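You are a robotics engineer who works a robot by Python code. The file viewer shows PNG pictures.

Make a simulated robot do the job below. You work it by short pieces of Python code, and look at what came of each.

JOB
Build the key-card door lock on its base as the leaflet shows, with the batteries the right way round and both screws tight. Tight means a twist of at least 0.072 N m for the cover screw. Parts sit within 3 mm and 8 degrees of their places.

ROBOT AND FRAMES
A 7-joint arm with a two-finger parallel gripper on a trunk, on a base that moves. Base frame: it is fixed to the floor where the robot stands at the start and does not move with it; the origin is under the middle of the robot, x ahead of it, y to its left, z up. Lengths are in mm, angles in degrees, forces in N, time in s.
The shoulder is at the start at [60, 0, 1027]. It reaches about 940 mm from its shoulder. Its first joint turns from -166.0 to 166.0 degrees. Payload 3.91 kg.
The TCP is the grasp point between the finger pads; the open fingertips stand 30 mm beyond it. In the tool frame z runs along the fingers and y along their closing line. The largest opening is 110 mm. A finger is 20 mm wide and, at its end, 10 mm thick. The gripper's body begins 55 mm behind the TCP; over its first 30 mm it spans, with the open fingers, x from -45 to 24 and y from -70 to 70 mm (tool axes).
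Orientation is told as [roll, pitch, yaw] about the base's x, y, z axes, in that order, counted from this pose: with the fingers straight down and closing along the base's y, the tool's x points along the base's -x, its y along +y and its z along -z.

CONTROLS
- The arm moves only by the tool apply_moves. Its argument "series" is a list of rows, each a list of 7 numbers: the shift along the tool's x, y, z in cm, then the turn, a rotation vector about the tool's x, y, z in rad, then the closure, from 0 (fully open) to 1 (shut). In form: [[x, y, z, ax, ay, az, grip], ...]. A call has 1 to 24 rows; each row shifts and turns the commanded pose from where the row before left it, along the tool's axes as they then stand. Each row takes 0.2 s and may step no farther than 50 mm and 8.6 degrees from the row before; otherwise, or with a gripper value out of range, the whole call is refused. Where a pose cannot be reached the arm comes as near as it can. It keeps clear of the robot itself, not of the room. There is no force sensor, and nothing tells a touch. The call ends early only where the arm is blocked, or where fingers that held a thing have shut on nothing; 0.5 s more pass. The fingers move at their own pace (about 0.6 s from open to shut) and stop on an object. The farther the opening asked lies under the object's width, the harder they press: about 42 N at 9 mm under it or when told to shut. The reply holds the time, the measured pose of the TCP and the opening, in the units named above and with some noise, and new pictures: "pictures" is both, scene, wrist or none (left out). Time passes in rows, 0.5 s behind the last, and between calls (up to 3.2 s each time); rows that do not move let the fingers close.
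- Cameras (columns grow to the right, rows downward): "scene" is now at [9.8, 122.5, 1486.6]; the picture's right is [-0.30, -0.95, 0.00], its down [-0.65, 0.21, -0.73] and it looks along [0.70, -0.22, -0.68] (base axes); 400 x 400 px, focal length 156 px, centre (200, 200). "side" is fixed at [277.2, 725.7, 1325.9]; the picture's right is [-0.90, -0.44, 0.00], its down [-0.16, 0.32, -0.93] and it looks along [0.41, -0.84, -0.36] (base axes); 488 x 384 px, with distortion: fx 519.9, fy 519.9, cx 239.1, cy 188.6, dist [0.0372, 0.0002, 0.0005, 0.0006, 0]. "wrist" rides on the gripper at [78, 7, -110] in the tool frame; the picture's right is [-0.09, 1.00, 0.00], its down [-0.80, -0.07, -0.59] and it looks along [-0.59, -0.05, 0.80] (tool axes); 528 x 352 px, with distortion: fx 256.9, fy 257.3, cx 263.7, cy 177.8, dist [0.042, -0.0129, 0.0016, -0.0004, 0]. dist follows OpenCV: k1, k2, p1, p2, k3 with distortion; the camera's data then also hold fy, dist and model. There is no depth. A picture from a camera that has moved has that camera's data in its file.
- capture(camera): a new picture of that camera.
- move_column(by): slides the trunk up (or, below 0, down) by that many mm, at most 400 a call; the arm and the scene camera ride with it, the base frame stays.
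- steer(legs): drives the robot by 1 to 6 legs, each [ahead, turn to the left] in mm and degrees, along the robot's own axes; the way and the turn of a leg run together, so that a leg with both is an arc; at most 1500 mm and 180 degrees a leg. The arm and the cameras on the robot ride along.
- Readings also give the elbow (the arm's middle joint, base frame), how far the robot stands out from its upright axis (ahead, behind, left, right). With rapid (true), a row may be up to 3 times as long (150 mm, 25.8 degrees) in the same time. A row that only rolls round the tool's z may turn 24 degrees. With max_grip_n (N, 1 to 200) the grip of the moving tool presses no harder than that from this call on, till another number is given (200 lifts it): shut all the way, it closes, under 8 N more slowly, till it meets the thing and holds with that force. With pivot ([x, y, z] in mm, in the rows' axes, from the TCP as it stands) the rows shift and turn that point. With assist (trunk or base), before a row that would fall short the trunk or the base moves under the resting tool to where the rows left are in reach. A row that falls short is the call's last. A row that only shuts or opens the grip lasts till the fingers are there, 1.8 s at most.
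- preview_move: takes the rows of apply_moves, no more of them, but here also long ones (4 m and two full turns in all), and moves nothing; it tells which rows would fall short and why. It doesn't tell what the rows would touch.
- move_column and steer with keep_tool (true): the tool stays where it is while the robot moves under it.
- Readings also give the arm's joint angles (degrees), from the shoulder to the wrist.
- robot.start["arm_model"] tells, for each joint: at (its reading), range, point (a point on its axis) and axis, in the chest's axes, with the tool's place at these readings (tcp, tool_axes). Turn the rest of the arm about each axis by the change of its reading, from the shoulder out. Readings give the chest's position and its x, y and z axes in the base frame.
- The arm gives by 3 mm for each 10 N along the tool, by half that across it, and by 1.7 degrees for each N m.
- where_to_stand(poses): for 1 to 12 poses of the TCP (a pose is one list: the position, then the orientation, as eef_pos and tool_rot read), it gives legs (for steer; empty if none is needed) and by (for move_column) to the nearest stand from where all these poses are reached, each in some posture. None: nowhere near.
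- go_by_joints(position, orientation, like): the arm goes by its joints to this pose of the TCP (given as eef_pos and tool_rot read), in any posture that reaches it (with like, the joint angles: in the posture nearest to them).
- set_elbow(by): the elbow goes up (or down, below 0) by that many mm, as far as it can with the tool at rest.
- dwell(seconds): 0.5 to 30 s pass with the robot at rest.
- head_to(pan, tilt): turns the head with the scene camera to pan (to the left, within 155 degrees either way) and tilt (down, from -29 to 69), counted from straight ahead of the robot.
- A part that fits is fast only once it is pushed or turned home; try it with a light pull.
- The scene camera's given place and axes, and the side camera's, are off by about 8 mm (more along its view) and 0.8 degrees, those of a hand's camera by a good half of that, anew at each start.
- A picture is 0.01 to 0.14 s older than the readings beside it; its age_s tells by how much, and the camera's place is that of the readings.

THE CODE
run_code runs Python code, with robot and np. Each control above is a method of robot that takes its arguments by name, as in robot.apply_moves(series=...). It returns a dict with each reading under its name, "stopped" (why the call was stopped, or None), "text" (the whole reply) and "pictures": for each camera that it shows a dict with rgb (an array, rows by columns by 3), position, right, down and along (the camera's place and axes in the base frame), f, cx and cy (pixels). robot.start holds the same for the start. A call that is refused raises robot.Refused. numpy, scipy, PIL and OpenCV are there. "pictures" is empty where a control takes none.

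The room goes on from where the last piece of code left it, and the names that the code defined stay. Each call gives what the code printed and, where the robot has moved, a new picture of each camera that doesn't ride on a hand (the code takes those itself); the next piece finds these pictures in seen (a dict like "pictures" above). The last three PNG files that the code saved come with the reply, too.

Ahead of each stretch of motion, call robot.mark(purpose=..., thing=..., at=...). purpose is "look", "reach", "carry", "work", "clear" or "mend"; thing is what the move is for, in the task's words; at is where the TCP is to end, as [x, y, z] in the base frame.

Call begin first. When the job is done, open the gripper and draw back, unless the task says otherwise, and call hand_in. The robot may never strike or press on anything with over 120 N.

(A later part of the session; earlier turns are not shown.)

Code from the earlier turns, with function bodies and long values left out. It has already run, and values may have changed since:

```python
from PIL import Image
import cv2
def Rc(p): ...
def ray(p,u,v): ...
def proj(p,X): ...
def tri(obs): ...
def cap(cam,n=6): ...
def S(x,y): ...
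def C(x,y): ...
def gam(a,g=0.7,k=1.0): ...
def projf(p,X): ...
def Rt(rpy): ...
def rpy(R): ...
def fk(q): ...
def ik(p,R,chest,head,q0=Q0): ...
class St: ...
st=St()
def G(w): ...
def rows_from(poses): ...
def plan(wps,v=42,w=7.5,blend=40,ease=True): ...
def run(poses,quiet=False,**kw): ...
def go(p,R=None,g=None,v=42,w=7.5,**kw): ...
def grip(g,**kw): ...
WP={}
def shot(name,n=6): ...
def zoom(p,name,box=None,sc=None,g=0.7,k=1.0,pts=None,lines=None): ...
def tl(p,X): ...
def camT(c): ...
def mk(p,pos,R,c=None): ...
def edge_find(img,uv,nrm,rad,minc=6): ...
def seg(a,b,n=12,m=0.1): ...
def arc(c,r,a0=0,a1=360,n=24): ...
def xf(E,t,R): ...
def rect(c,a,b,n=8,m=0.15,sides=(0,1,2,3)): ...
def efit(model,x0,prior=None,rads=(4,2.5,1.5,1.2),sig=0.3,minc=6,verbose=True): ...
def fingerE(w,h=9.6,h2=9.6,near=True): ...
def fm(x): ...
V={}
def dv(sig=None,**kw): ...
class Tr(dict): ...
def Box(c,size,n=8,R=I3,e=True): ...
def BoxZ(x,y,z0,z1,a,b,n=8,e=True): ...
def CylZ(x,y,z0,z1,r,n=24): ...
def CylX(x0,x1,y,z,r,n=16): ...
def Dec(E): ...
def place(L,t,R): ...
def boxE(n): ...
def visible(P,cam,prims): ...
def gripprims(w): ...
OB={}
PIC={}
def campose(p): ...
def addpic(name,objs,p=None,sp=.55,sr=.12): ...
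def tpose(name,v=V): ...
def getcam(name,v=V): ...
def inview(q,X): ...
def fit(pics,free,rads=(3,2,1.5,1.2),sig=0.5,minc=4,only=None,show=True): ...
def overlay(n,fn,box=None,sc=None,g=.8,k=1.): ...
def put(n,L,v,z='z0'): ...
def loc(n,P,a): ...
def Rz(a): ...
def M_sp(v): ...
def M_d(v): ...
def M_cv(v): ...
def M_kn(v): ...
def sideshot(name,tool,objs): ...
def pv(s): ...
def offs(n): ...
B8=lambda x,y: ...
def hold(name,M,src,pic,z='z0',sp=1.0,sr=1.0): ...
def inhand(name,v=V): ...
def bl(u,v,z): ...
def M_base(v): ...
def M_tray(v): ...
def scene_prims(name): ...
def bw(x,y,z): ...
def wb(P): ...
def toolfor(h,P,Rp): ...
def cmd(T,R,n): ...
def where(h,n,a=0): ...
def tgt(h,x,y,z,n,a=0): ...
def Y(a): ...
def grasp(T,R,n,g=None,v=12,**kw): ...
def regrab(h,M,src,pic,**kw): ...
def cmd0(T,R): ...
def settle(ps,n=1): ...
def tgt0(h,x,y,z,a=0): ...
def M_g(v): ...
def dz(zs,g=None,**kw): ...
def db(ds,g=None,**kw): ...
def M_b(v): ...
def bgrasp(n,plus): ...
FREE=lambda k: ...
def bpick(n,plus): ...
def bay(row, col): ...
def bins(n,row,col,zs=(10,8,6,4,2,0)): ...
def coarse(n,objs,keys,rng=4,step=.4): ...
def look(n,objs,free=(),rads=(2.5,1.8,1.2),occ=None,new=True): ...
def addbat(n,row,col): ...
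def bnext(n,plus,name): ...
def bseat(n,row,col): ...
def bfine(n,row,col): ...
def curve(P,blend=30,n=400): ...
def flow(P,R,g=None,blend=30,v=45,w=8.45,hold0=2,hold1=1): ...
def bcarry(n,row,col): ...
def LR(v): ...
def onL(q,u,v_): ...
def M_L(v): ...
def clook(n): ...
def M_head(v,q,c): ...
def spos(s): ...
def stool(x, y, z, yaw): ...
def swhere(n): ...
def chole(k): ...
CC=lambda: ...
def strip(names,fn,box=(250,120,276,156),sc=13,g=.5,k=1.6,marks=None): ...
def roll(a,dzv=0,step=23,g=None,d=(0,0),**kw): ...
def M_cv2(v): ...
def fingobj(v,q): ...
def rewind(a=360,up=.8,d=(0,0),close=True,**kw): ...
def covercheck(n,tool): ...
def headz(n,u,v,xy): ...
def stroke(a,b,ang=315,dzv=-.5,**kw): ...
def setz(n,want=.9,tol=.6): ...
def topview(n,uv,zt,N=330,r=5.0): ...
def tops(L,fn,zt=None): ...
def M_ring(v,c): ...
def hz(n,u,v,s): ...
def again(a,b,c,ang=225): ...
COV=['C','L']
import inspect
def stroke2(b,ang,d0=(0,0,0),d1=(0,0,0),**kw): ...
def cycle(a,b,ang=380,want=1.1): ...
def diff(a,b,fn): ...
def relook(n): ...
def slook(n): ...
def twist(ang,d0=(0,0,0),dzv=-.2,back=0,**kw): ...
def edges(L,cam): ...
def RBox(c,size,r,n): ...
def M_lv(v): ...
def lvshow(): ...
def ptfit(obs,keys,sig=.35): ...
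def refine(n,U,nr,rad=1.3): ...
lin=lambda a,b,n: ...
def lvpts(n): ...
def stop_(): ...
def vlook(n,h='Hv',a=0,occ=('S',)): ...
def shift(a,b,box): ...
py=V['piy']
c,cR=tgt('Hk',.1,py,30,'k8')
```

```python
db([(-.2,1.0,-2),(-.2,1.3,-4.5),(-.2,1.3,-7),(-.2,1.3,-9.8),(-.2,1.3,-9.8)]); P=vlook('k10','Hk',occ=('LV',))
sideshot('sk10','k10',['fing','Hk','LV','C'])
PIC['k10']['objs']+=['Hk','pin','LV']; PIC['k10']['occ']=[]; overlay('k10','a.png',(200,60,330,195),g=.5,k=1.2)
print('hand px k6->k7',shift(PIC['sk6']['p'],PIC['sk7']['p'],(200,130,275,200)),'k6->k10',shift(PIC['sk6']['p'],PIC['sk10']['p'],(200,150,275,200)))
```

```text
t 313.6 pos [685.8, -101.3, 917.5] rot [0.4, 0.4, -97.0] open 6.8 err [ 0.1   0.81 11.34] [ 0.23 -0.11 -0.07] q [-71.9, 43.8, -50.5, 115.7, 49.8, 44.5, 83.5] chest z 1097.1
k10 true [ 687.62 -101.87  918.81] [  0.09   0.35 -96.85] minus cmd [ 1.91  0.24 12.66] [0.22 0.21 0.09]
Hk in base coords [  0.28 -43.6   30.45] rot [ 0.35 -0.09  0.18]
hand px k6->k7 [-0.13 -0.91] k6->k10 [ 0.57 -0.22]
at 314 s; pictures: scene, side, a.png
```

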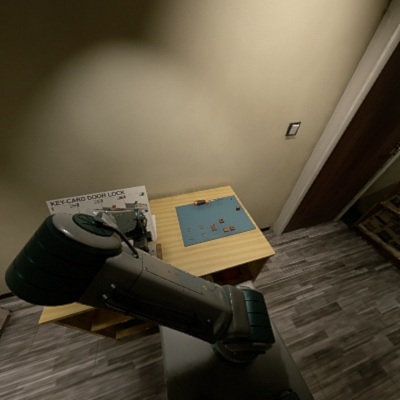

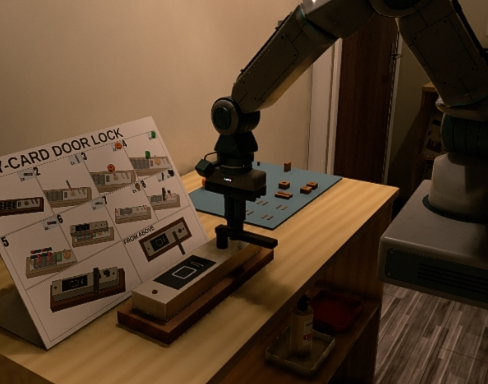

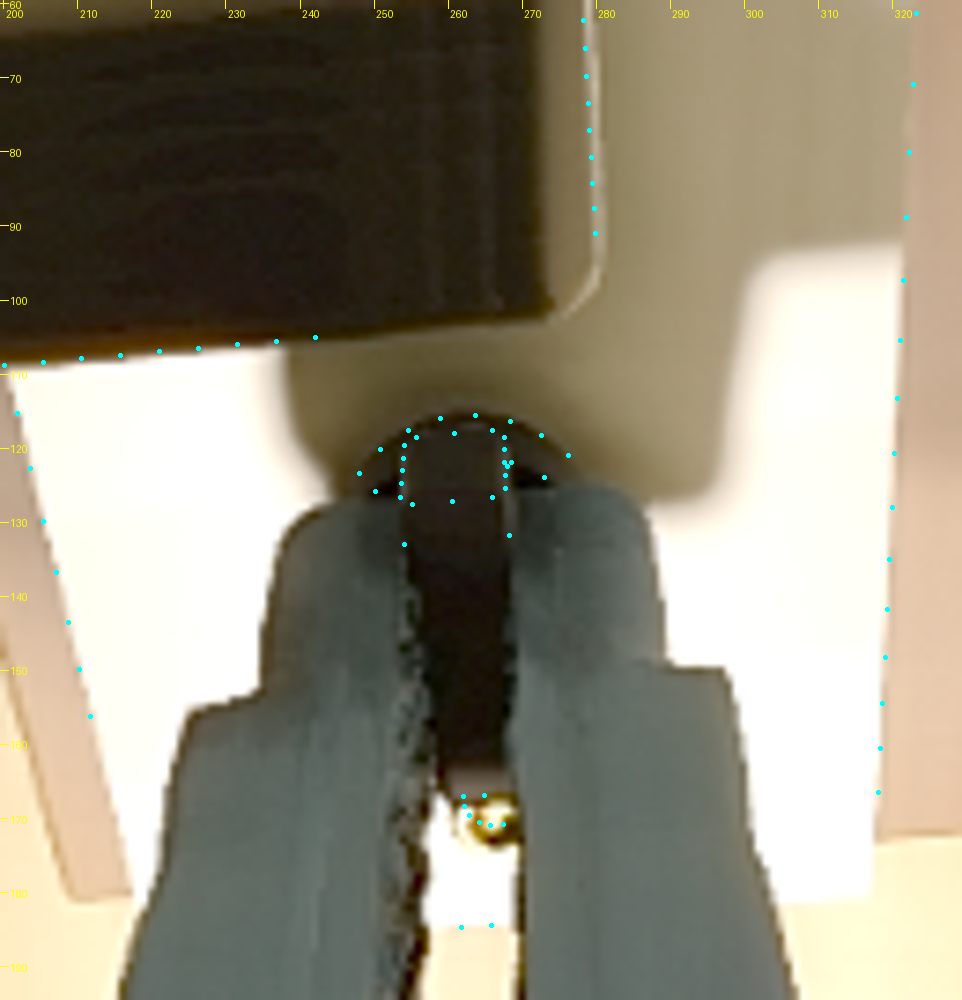

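```python
dz([4,8,11,12.15,12.15]); P=vlook('k11','Hk',occ=('LV',))
sideshot('sk11','k11',['fing','Hk','LV','C'])
print('hand px',shift(PIC['sk10']['p'],PIC['sk11']['p'],(200,150,275,200)),'board px',shift(PIC['sk10']['p'],PIC['sk11']['p'],(235,251,278,290)))
```

```text
t 314.9 pos [686.5, -102.2, 921.2] rot [0.5, 0.4, -97.0] open 6.8 err [ 0.8  -0.09  2.89] [ 0.22 -0.21 -0.07] q [-72.2, 43.2, -50.7, 116.1, 49.4, 44.4, 83.6] chest z 1097.0
k11 true [ 687.55 -102.34  920.32] [  0.09   0.35 -96.82] minus cmd [ 1.85 -0.23  2.02] [0.22 0.21 0.11]
Hk in base coords [  0.28 -44.08  31.96] rot [ 0.35 -0.09  0.21]
hand px [ 0.15 -0.93] board px [ 0.01 -0.02]
at 315 s; pictures: scene, side
```

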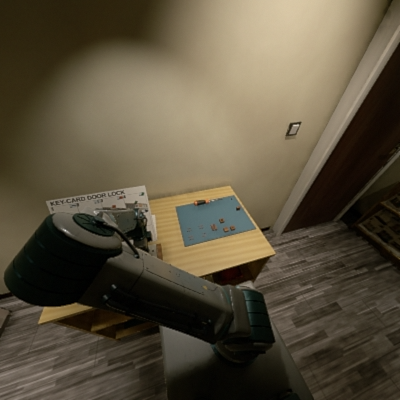

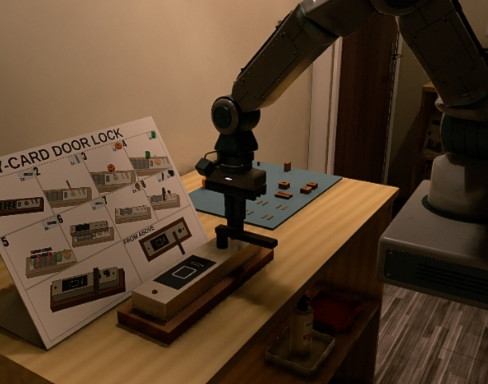

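```python
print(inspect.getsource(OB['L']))
print([k for k in V if k.startswith('L') and not k.startswith('LV')])
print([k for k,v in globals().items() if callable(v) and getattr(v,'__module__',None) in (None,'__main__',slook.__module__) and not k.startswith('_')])
PIC['k11']['objs']+=['Hk','pin','LV']; PIC['k11']['occ']=[]
strip(['k3','k5','k6','k7'],'a.png',box=(240,105,286,190),sc=7,g=.45,k=1.4)
strip(['k8','k9','k10','k11'],'b.png',box=(240,105,286,190),sc=7,g=.45,k=1.4)
```

```text
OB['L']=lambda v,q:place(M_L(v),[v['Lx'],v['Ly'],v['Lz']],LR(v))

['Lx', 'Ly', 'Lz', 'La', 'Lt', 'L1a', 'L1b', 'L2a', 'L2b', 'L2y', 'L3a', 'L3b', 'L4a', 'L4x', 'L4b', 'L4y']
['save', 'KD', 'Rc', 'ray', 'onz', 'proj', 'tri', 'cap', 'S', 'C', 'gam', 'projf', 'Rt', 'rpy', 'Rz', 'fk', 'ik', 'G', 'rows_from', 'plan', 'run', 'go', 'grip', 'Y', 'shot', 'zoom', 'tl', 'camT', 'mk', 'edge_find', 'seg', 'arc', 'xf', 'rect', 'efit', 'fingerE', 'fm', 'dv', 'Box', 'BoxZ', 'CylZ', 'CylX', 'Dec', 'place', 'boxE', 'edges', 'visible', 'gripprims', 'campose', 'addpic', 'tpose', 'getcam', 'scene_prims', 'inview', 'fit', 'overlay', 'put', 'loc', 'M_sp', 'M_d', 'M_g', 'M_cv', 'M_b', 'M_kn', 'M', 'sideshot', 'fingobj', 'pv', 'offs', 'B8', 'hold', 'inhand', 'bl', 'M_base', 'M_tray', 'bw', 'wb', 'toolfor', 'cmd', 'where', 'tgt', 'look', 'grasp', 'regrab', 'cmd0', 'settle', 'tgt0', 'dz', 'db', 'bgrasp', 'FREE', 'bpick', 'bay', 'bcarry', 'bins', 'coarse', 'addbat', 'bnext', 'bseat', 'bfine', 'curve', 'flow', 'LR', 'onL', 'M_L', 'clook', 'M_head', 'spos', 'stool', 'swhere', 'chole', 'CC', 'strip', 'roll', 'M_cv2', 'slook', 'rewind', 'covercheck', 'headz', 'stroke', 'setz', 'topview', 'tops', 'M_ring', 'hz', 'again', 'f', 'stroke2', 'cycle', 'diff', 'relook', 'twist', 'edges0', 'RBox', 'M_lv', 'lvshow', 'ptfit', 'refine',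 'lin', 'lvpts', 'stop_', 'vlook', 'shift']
at 315 s; pictures: a.png, b.png
```

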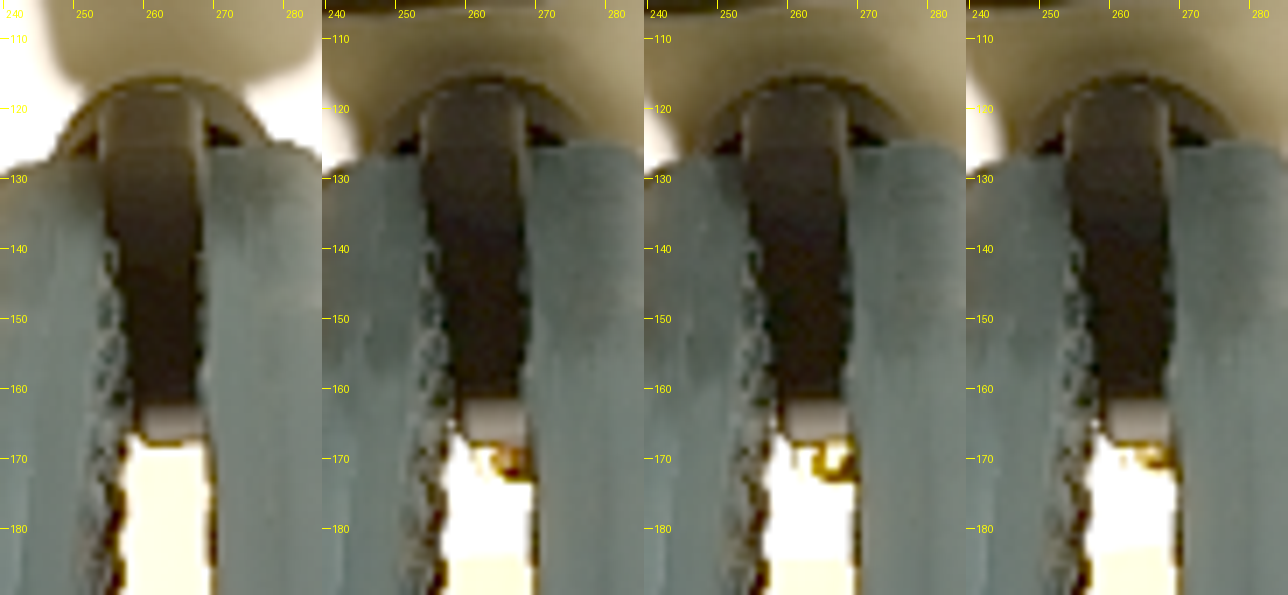

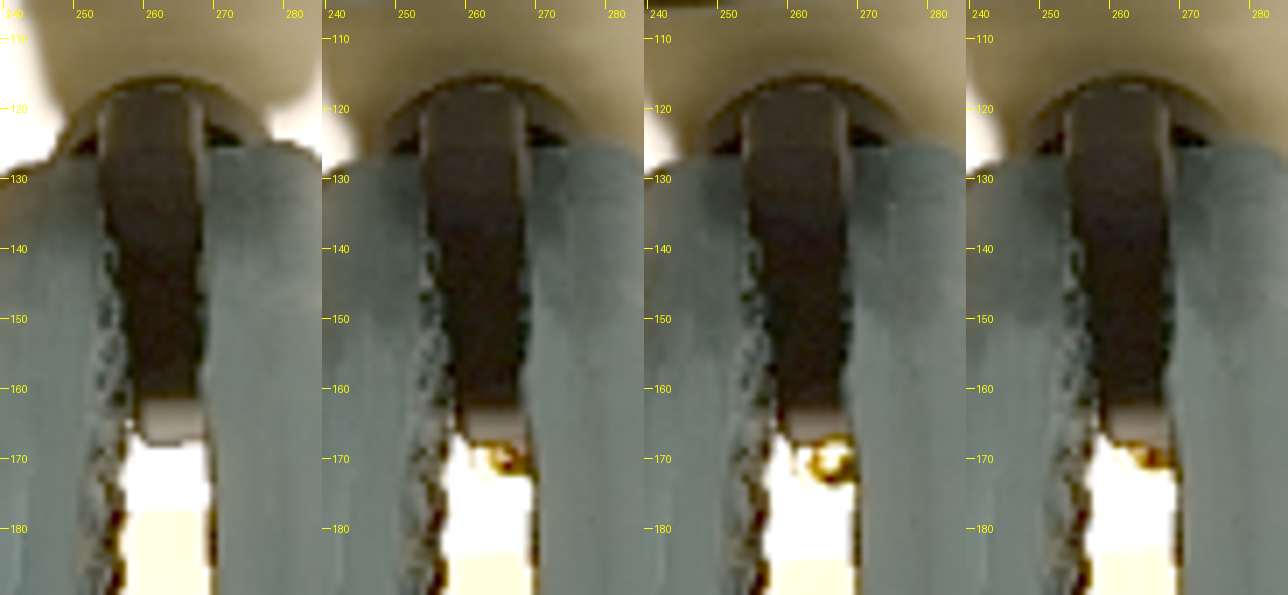

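```python
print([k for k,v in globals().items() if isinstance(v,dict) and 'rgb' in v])
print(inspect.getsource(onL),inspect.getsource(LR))
qs=getcam('sv1'); Lo=np.array([V['Lx'],V['Ly'],V['Lz']]); RL=LR(V)
def Lxy(q,u,v):
    o,d=ray(q,u,v); t=((Lo-o)@RL[:,2])/(d@RL[:,2]); return (RL.T@(o+t*d-Lo))[:2]
cs=np.array([Lxy(qs,*uv) for uv in [(139,179),(172,167),(190,205),(158,221)]]); print(cs)
lo,hi=cs.min(0),cs.max(0); c8=Lo+RL@np.r_[(lo+hi)/2,0]
cand=[]
for n in WP:
    if n in PIC:
        q=getcam(n); c=(c8-q['position'])@Rc(q).T
        if c[2]>0 and abs(c[0]/c[2])<1.15 and abs(c[1]/c[2])<.75:
            uv=projf(q,c8); print(n,uv.round(),round(c[2]),end='; ')
            if uv[1]<225 or uv[0]<30 or uv[0]>500: cand.append(n)
def rectL(q,lo,hi,s=6):
    X,Yy=np.meshgrid(np.arange(hi[0],lo[0],-1/s),np.arange(hi[1],lo[1],-1/s),indexing='ij')
    m=projf(q,Lo+np.stack([X,Yy,0*X],-1)@RL.T).astype(np.float32); return cv2.remap(q['rgb'].astype(np.float32),m[...,0],m[...,1],cv2.INTER_LANCZOS4).clip(0,255)
q=dict(qs); q['rgb']=cap('side',40)['rgb']
Image.fromarray(gam(rectL(q,lo-5,hi+[5,105]),.7,1.4).astype(np.uint8)).save('a.png'); print(cand)
```

```text
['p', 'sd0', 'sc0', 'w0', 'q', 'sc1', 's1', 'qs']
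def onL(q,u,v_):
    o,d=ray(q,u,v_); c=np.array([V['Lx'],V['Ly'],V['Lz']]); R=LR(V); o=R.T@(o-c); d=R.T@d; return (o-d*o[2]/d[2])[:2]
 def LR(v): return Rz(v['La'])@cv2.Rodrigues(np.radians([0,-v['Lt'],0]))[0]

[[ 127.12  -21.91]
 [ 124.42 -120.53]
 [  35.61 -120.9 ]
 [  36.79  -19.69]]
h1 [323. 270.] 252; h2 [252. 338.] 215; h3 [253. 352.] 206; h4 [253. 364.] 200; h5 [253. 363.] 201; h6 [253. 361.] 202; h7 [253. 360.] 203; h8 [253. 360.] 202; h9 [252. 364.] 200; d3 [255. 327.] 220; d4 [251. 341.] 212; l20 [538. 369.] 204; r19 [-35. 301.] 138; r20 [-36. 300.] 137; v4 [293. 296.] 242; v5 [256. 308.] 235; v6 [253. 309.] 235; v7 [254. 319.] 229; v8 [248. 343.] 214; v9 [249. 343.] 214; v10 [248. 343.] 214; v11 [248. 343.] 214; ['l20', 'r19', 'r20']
at 315 s; pictures: a.png
```

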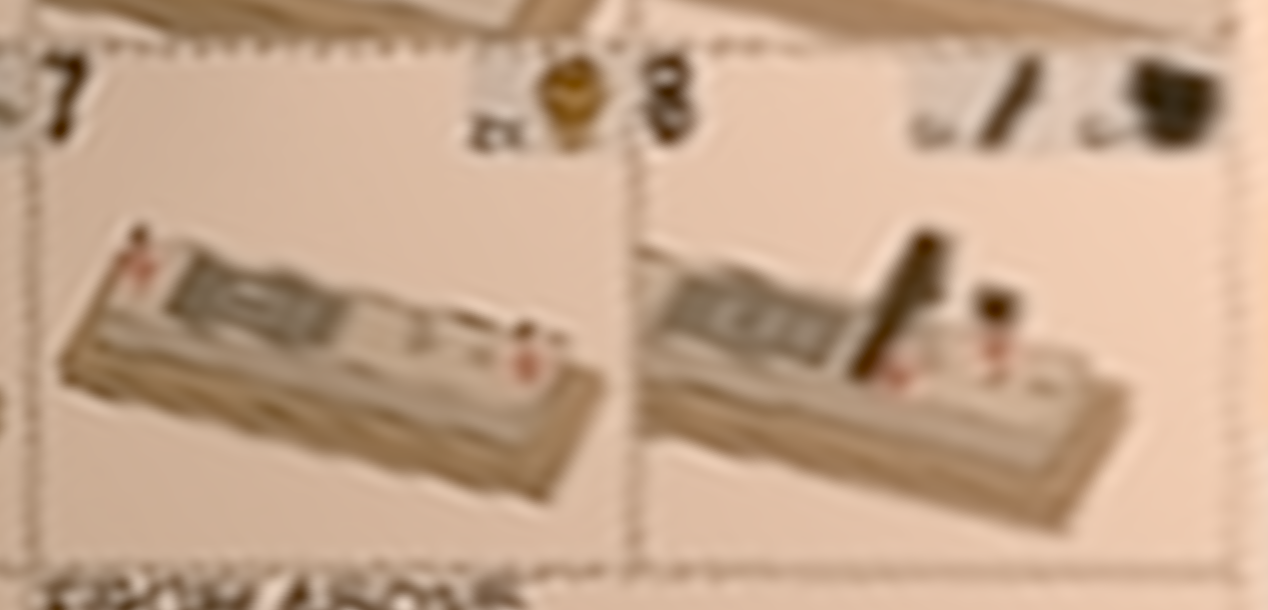

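```python
def tile(items,fn,S=440,g=.55,k=1.2,nc=3):
    ims=[]
    for n,b in items:
        zoom(WP[n],'t.png',b,S/(b[2]-b[0]),g,k); ims.append(np.array(Image.open('t.png').resize((S,S))))
    while len(ims)%nc: ims.append(ims[0]*0)
    Image.fromarray(np.vstack([np.hstack(ims[i:i+nc]) for i in range(0,len(ims),nc)])).save(fn)
def around(n,P,r): u,v=projf(getcam(n),np.array(P,float)); return (n,(u-r,v-r,u+r,v+r))
tile([('r20',(0,250,70,320)),('k3',(446,10,486,50)),('v4',(476,175,516,215)),('r19',(0,250,70,320)),('r20',(95,190,131,226)),('k3',(249,84,273,108))],'a.png')
K=[V['knx'],V['kny'],V['z0']+11]; L=[]
for n in WP:
    if n in PIC and n not in ['k%d'%i for i in range(2,12)]:
        q=getcam(n); c=(K-q['position'])@Rc(q).T; uv=projf(q,np.array(K))
        if c[2]>0 and abs(c[0]/c[2])<1.1 and 15<uv[0]<513 and 10<uv[1]<200: L.append((c[2],n))
L.sort(); print(L)
tile([around(n,K,20*257/d) for d,n in L[:12]],'b.png',S=330,g=.45,nc=4)
Pn=bw(0,py,33)-[-1,2.3,0]
tile([around(n,Pn,13) for n in ['r8','r9','r10','r11','r14','r18']]+[around(n,bw(0,py,33),13) for n in ['r19','k3']],'c.png',S=330,g=.5,nc=4)
```

```text
[(np.float64(153.8307403560622), 'b4b'), (np.float64(154.26380612325198), 'b4c'), (np.float64(167.6629665485746), 'b4a'), (np.float64(174.49031318762826), 'k1'), (np.float64(203.24121795637487), 'm2'), (np.float64(280.3460193329298), 'm1'), (np.float64(340.1539468937676), 'h1')]
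at 315 s; pictures: b.png, t.png, c.png
```

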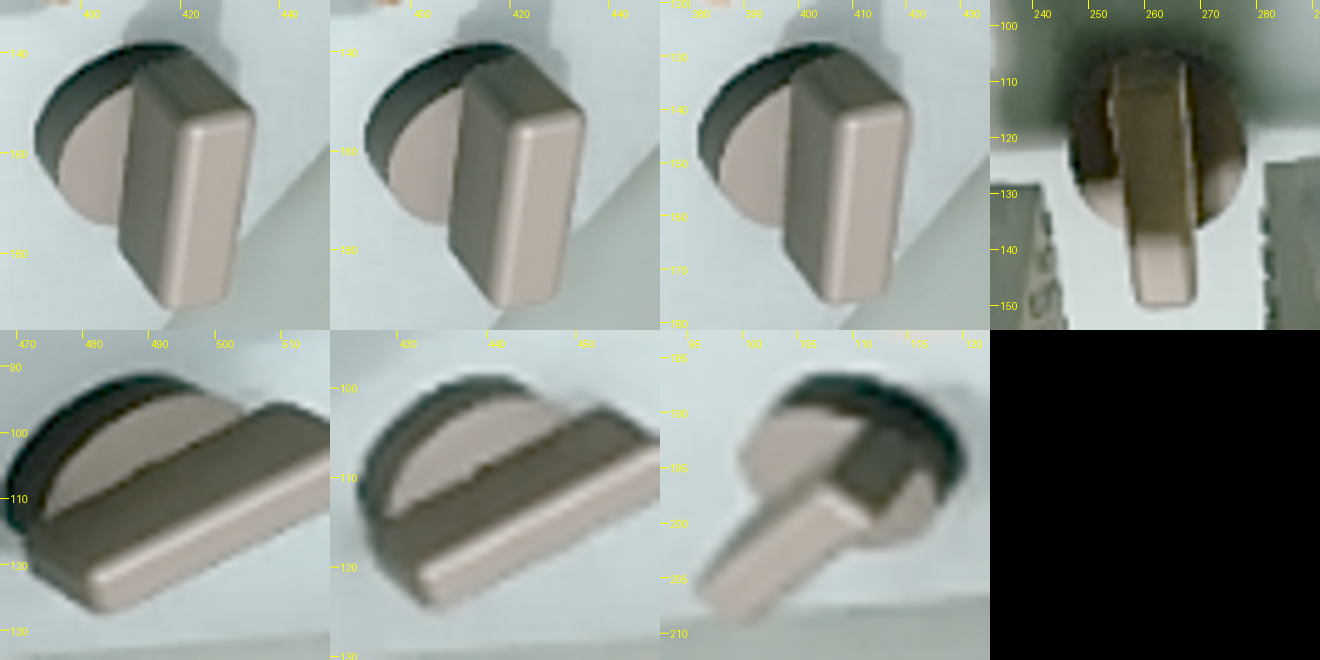

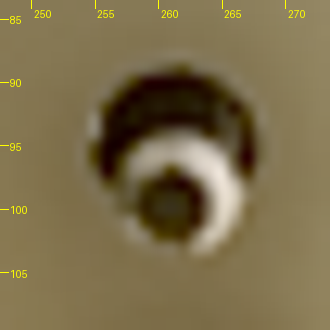

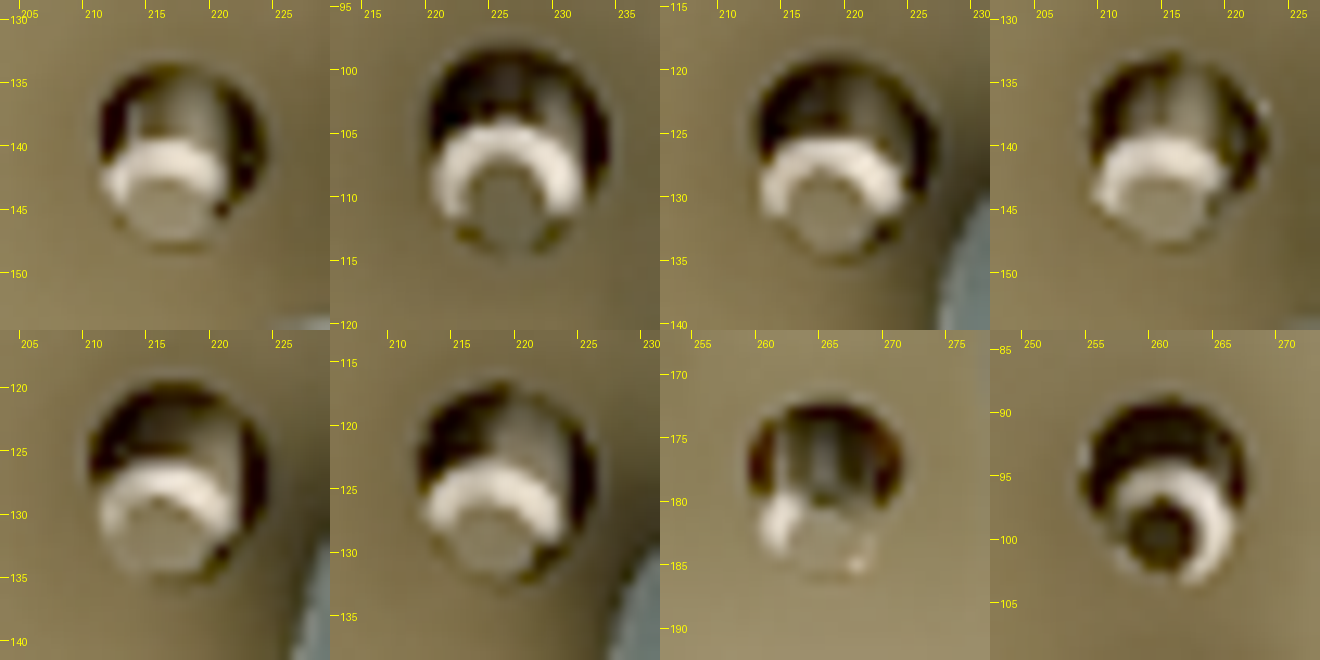

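```python
Image.open('a.png').copy().save('d.png')
for n in ['k4','k5','k6','k7','k8','k9','k10','k11']:
    t,R=tpose(n); th,Rh=inhand('Hk'); print(n,wb(t+R@th),'diff',Rz(-V['Ba'])@(t-WP[n]['cp']),WP[n]['age_s'])
```

```text
k4 [  0.06 -42.79  37.97] diff [1.18 0.88 1.81] 0.139
k5 [  0.21 -43.07  31.6 ] diff [1.27 0.65 4.24] 0.122
k6 [  0.28 -43.44  30.48] diff [1.46 0.24 9.12] 0.121
k7 [  0.13 -43.02  33.  ] diff [1.23 0.8  1.05] 0.12
k8 [  0.45 -40.84  42.37] diff [1.55 2.79 2.41] 0.136
k9 [  0.33 -43.89  31.35] diff [1.66 1.5  3.76] 0.119
k10 [  0.28 -43.6   30.45] diff [ 1.87  0.47 12.66] 0.118
k11 [  0.28 -44.08  31.96] diff [ 1.86 -0.    2.02] 0.134
at 315 s; pictures: d.png
```

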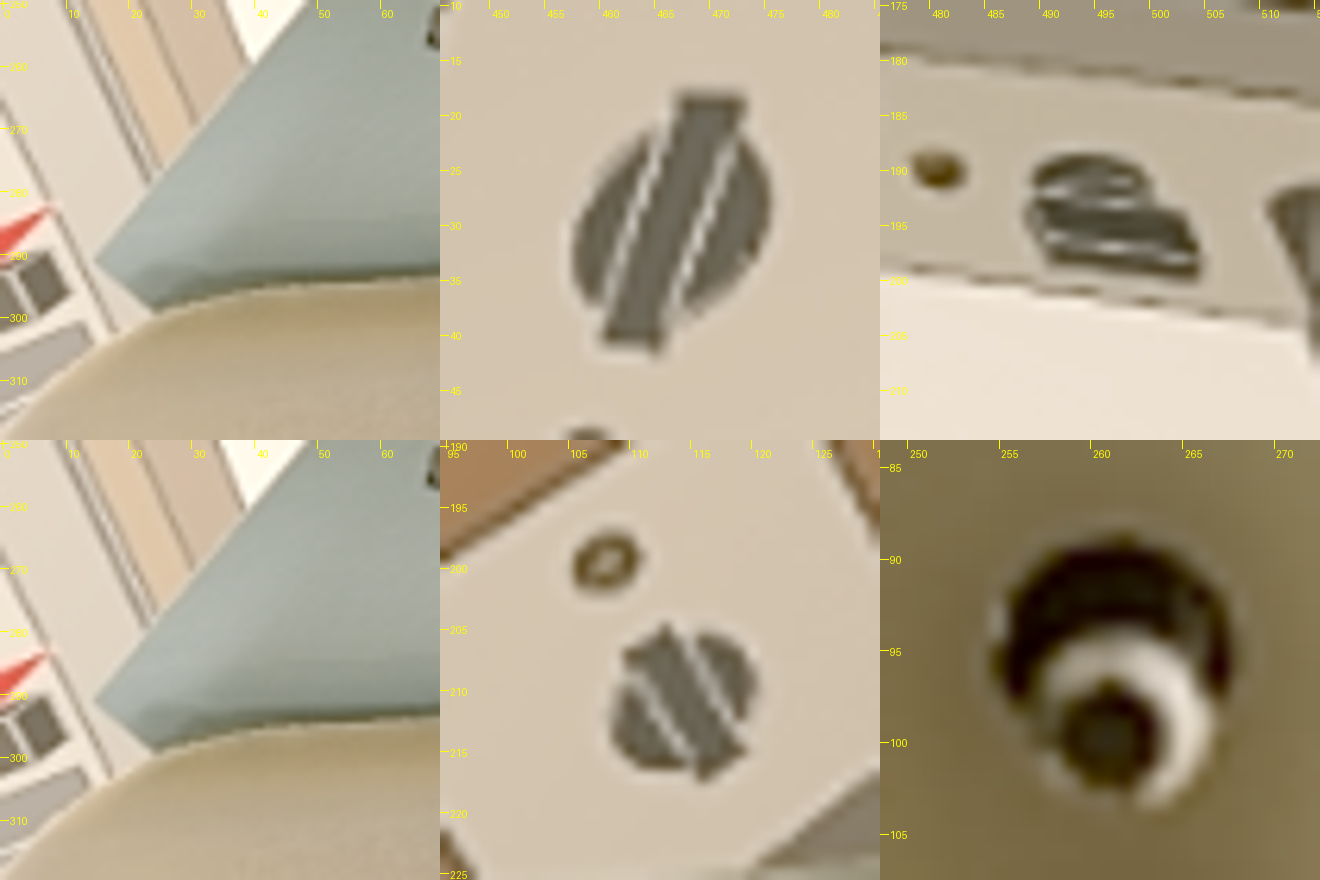

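```python
print('lever tip after release px',shift(PIC['sv11']['p'],PIC['sk11']['p'],(255,232,284,254)))
robot.mark(purpose='work',thing='knob',at=[687.5,-100.8,918.8])
db([(-.1,.3,3.5),(-.2,.3,7),(-.2,.3,7)]); P=vlook('k12','Hk',occ=('LV',))
c,cR=tgt('Hk',0,py-.2,33,'k12')
run(settle(plan([(c,st.R,1.0)],v=4))); P=vlook('k13','Hk',occ=('LV',))
for i in range(6):
    dz([-1.0],quiet=True); P=vlook('k14_%d'%i,'Hk',occ=('LV',))
```

```text
lever tip after release px [ 0.08 -0.02]
t 315.5 pos [687.1, -101.1, 928.8] rot [0.4, 0.3, -97.0] open 6.8 err [1.56 0.69 3.49] [ 0.14 -0.09 -0.07] q [-72.8, 42.7, -51.5, 115.7, 48.4, 45.3, 84.6] chest z 1097.0
k12 true [ 688.03 -101.11  926.82] [  0.14   0.23 -96.85] minus cmd [2.49 0.68 1.51] [0.09 0.18 0.09]
Hk in base coords [  0.64 -42.89  38.45] rot [ 0.23 -0.14  0.18]
t 316.5 pos [685.6, -100.2, 921.3] rot [0.4, 0.2, -97.0] open 6.8 err [0.59 1.51 1.44] [ 0.04 -0.08 -0.06] q [-73.1, 43.7, -51.8, 116.0, 49.9, 45.1, 83.5] chest z 1096.8
k13 true [ 687.29 -101.25  921.78] [  0.16   0.13 -96.91] minus cmd [2.28 0.46 1.92] [-0.    0.16  0.03]
Hk in base coords [ -0.06 -43.18  33.41] rot [ 0.13 -0.16  0.12]
k14_0 true [ 687.21 -101.36  921.51] [  0.22   0.19 -96.83] minus cmd [2.2  0.34 2.65] [0.05 0.1  0.1 ]
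Hk in base coords [ -0.08 -43.27  33.14] rot [ 0.19 -0.22  0.2 ]
k14_1 true [ 687.1  -101.44  920.77] [  0.3    0.19 -96.81] minus cmd [2.09 0.27 2.91] [0.03 0.02 0.12]
Hk in base coords [ -0.12 -43.35  32.4 ] rot [ 0.19 -0.3   0.21]
k14_2 true [ 687.08 -101.37  920.11] [  0.31   0.17 -96.84] minus cmd [2.08 0.34 3.25] [0.02 0.01 0.1 ]
Hk in base coords [ -0.14 -43.3   31.73] rot [ 0.17 -0.31  0.19]
k14_3 true [ 686.97 -101.52  919.85] [  0.32   0.23 -96.86] minus cmd [1.97 0.18 3.99] [ 0.07 -0.01  0.07]
Hk in base coords [ -0.22 -43.43  31.48] rot [ 0.23 -0.32  0.17]
k14_4 true [ 687.51 -101.58  918.77] [  0.17   0.06 -96.89] minus cmd [2.5  0.13 3.91] [-0.08  0.16  0.04]
Hk in base coords [  0.21 -43.54  30.4 ] rot [ 0.06 -0.17  0.14]
k14_5 true [ 687.53 -101.61  918.78] [  0.17   0.1  -96.89] minus cmd [2.52 0.1  4.92] [-0.04  0.16  0.05]
Hk in base coords [  0.23 -43.54  30.4 ] rot [ 0.1  -0.17  0.14]
at 319 s; pictures: scene, side
```

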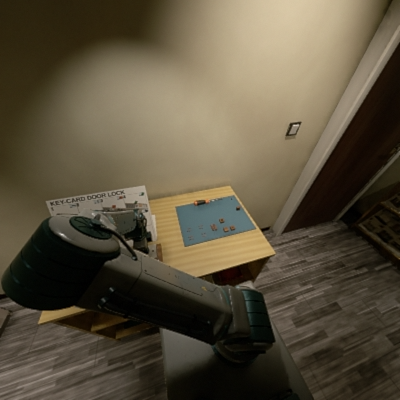

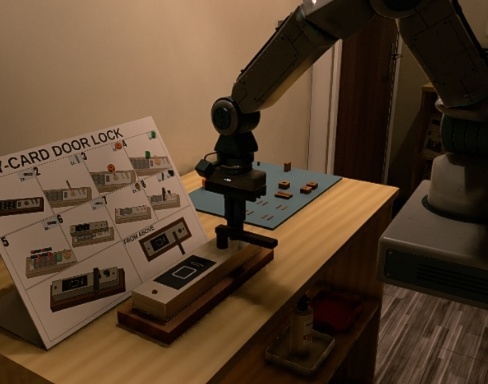

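```python
dz([0,2,2.5,4,5.5,5.5],max_grip_n=1); P=vlook('k15','Hk',occ=('LV',))
PIC['k15']['objs']+=['Hk']; PIC['k15']['occ']=['LV']; overlay('k15','b.png',(230,100,300,190),g=.45,k=1.4)
strip(['k13','k14_5','k15'],'a.png',box=(240,105,286,190),sc=9,g=.45,k=1.4)
```

```text
t 320.3 pos [685.9, -99.8, 922.8] rot [0.4, 0.0, -96.9] open 7.8 err [0.89 1.91 3.44] [-0.16 -0.06  0.04] q [-73.2, 43.7, -51.8, 115.8, 49.6, 45.3, 83.9] chest z 1096.9
k15 true [ 687.75 -100.61  921.67] [  0.03   0.1  -96.85] minus cmd [2.75 1.1  2.31] [-0.02  0.3   0.08]
Hk in base coords [  0.22 -42.51  33.3 ] rot [ 0.1  -0.03  0.17]
at 320 s; pictures: scene, side, b.png, a.png
```

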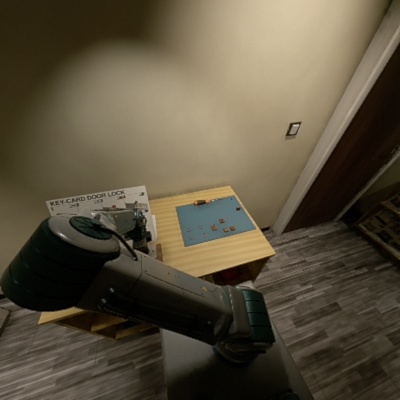

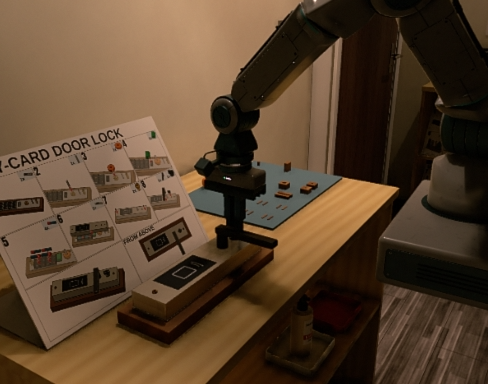

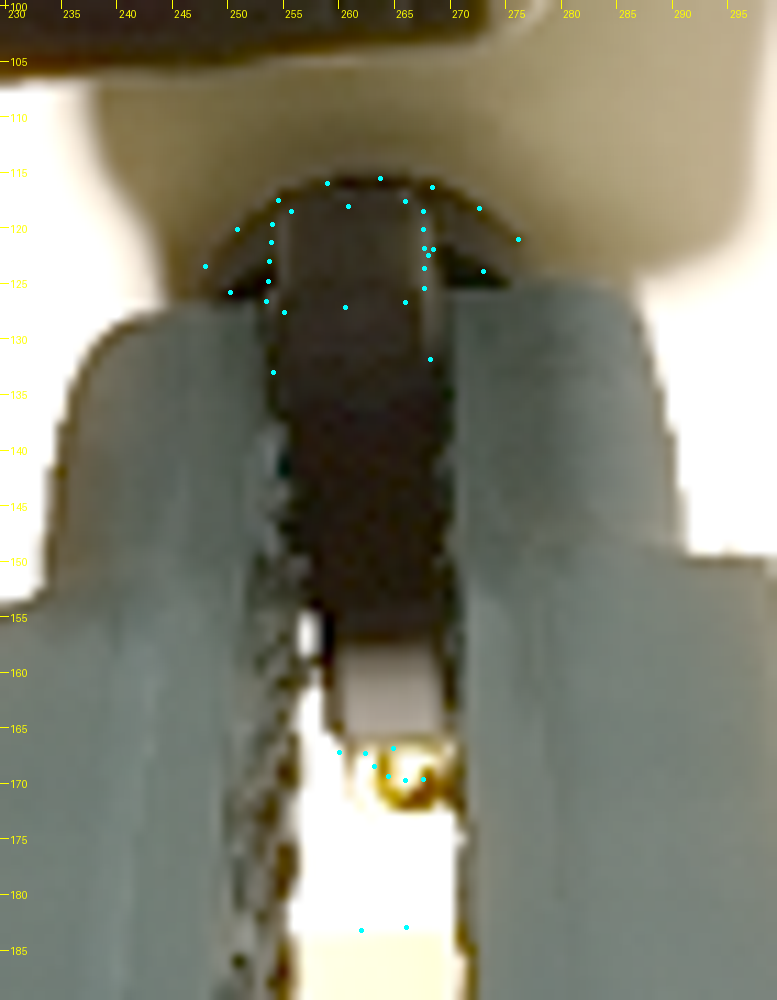

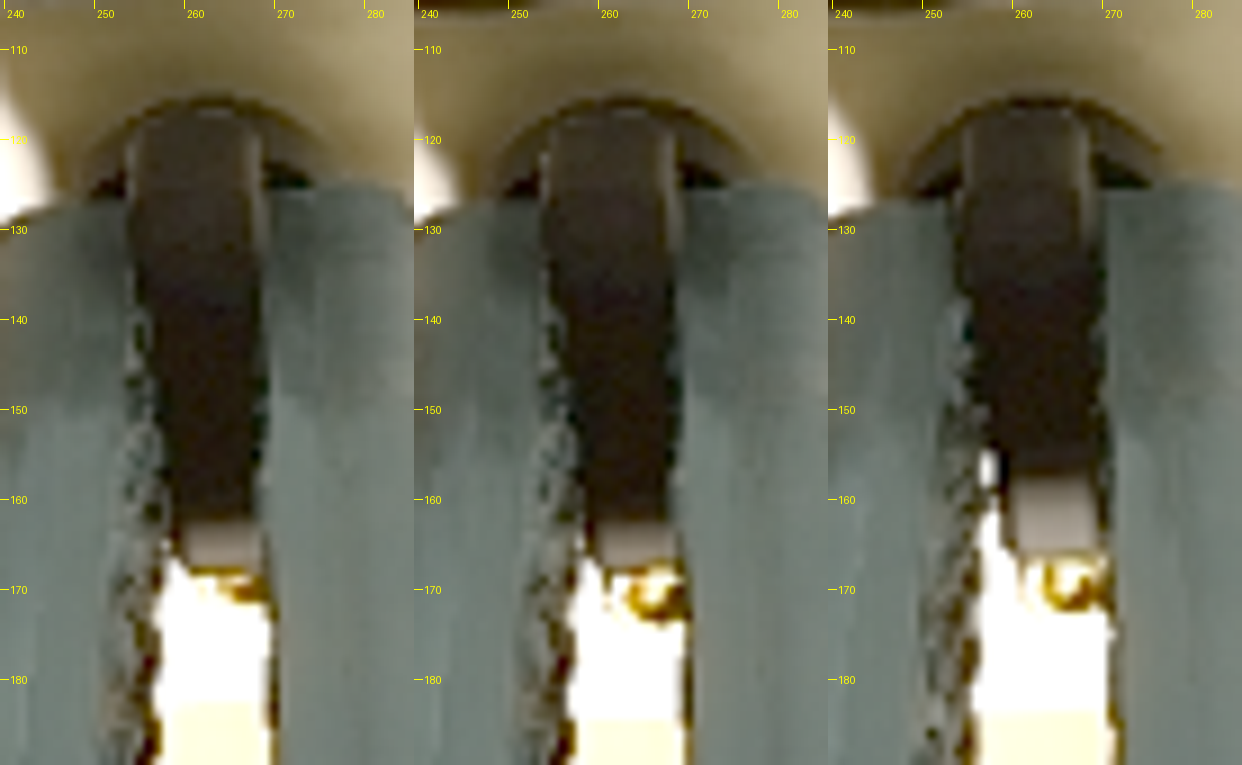

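```python
Tend=bw(-35,-85,0); Tend[2]=1050
robot.mark(purpose='clear',thing='knob',at=[float(x) for x in Tend])
ps=[(st.p.copy(),st.R,G(20))]; st_g=st.g; st.g=G(20); ps+=settle(flow([st.p+[0,0,50],Tend],st.R,G(50),blend=[(28,40)],hold0=2)); st.g=st_g
run(ps,max_grip_n=200)
dv(2,KNx=0,KNy=py,KNz=30.4,KNa=0,KNrx=0,KNry=0)
OB['KN']=lambda v,q:put('B',place(M_kn(v),[v['KNx'],v['KNy'],v['KNz']],cv2.Rodrigues(np.radians([v['KNrx'],v['KNry'],v['KNa']]))[0]),v,'zp')
look('f1',COV+['wood'],occ=['LV','KN']); WP['f1']['rgb']=cap('wrist',16)['rgb']; PIC['f1']['objs']+=['LV','KN']; PIC['f1']['occ']=[]
sideshot('sf1','f1',['fing','LV','KN','C','wood'])
fit(['f1','sf1'],['KN*','LV*'],only=['KN','LV'],rads=(1.5,1.2))
zoom(WP['f1'],'a.png',(0,0,528,260),g=.7); overlay('f1','b.png',(200,0,360,130),g=.55); zoom(PIC['sf1']['p'],'c.png',(100,140,360,360),5,.6)
```

```text
t 322.5 pos [646.1, -135.5, 1054.1] rot [0.4, 0.2, -97.1] open 50.2 err [-1.05  2.23  4.1 ] [ 0.04 -0.08 -0.16] q [-89.7, 26.6, -71.5, 119.9, 31.3, 55.0, 93.9] chest z 1097.2
f1 true [ 648.62 -137.04 1052.18] [  0.44   0.44 -97.  ] minus cmd [1.47 0.69 2.18] [ 0.27 -0.15 -0.07]
f1/KN:103,0.22 sf1/LV:141,0.18 sf1/KN:29,0.18
KNa=-0.12(0.87) KNrx=1.09(1.10) KNry=0.45(0.77) KNx=0.01(0.21) KNy=-42.56(0.27) KNz=31.52(0.38) LVa=0.02(0.68) LVrx=-0.43(1.19) LVry=0.06(0.38) LVx=0.17(1.04) LVy=-0.73(1.46) LVz=31.29(0.90)
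at 322 s; pictures: scene, side, a.png, b.png, c.png
```

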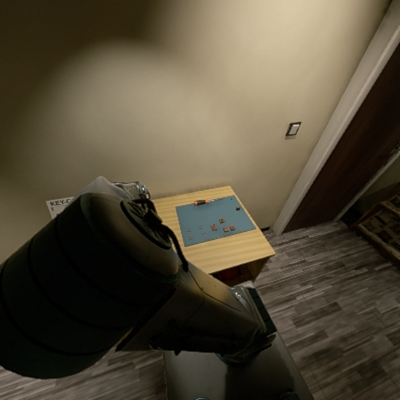

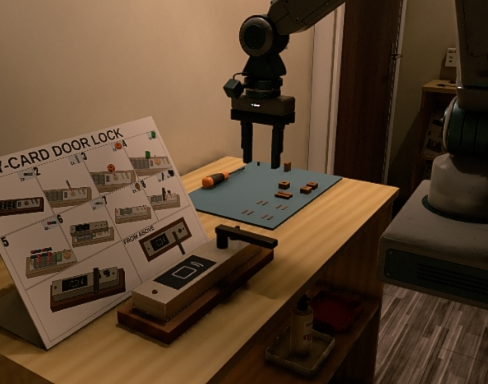

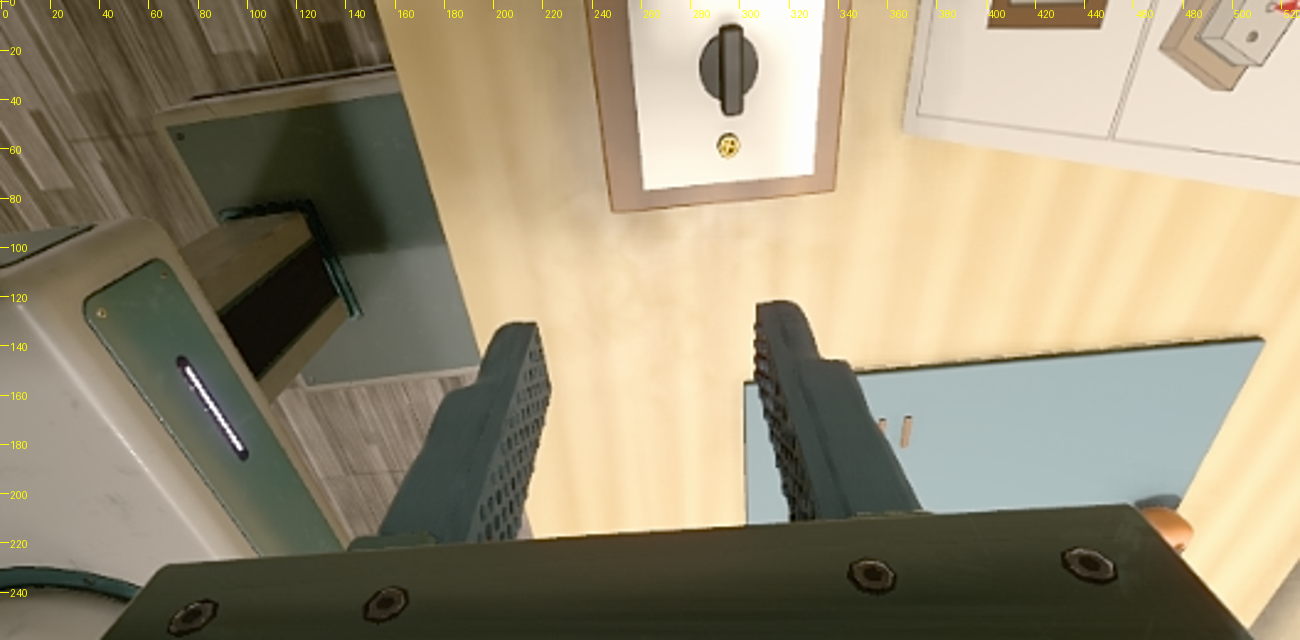

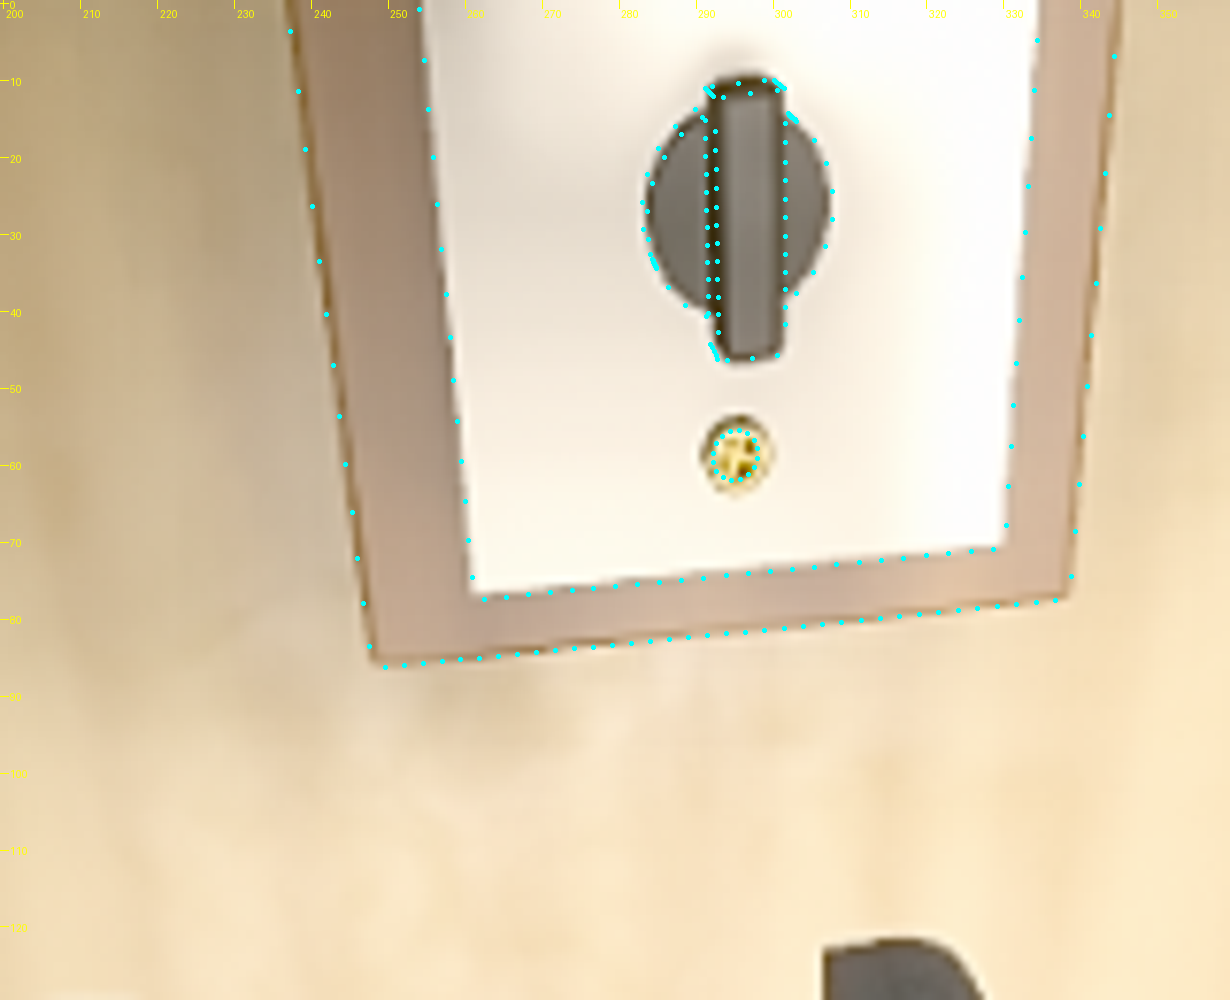

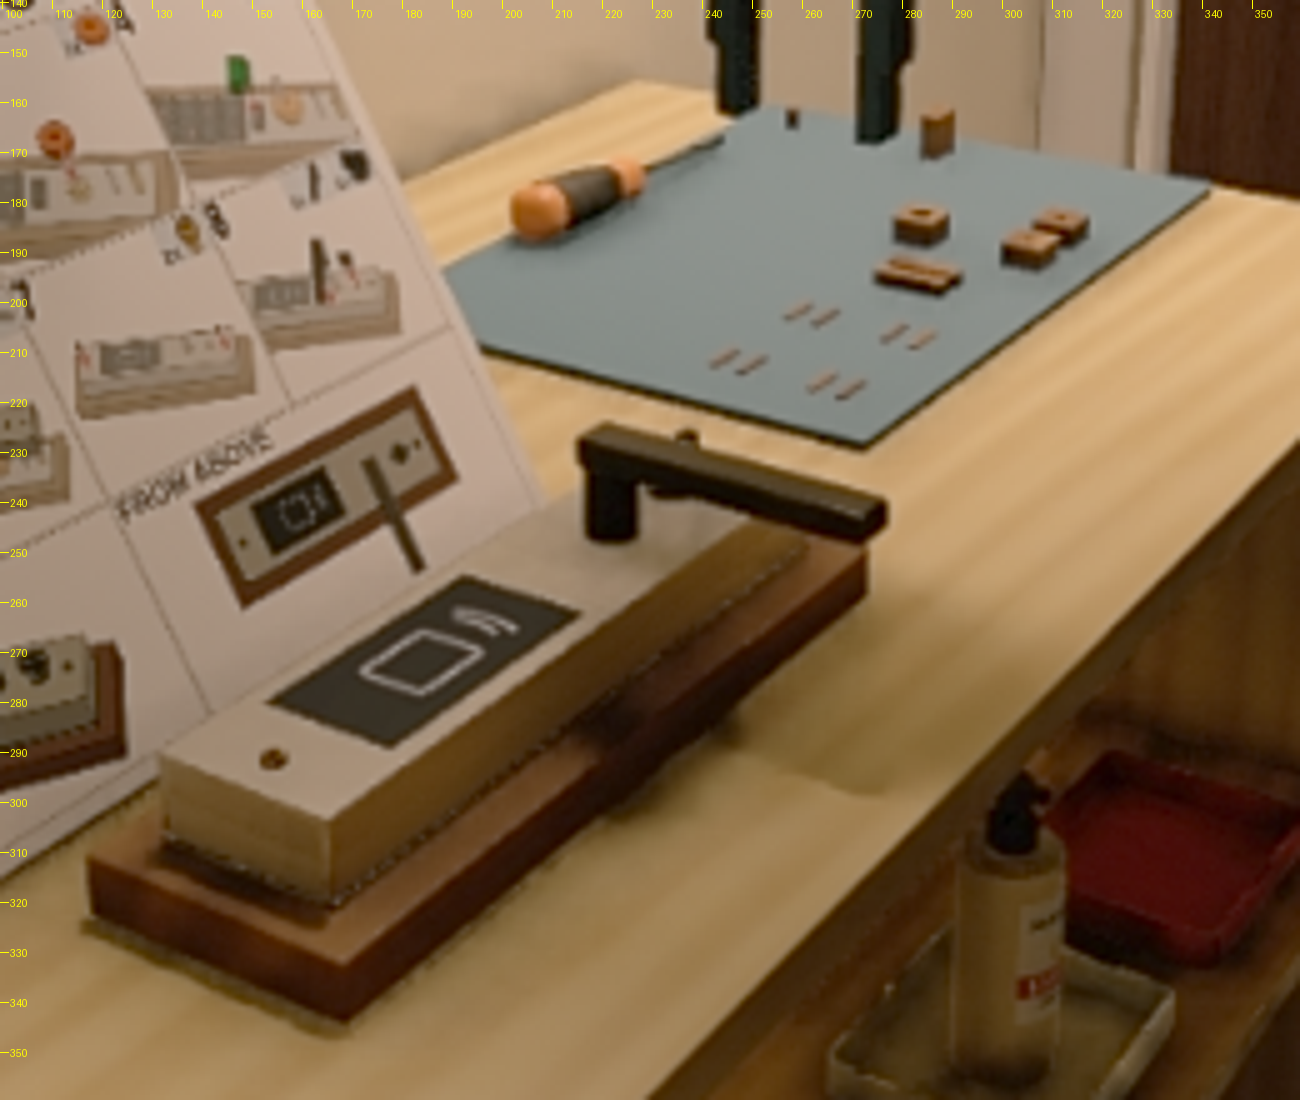

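```python
ims=[]
for n in ['sk6','sk10','sk11','sk7','sf1']:
    p=PIC[n]['p']; zoom(p,'t.png',(225,230,245,246),14,.7,1.5); ims.append(np.array(Image.open('t.png')))
    a=p['rgb'].mean(-1)[234:243,230:235]; bg=a[-2:].mean(0); dk=a[:2].mean(0)
    print(n,'lower edge row %.2f'%(233.5+np.clip((bg-a)/(bg-dk),0,1).sum(0).mean()))
Image.fromarray(np.hstack(ims)).save('a.png')
zoom(PIC['sf1']['p'],'b.png',(235,150,305,180),18,.6,1.2)
```

```text
sk6 lower edge row 239.71
sk10 lower edge row 239.56
sk11 lower edge row 238.74
sk7 lower edge row 238.95
sf1 lower edge row 239.56
at 322 s; pictures: t.png, a.png, b.png
```

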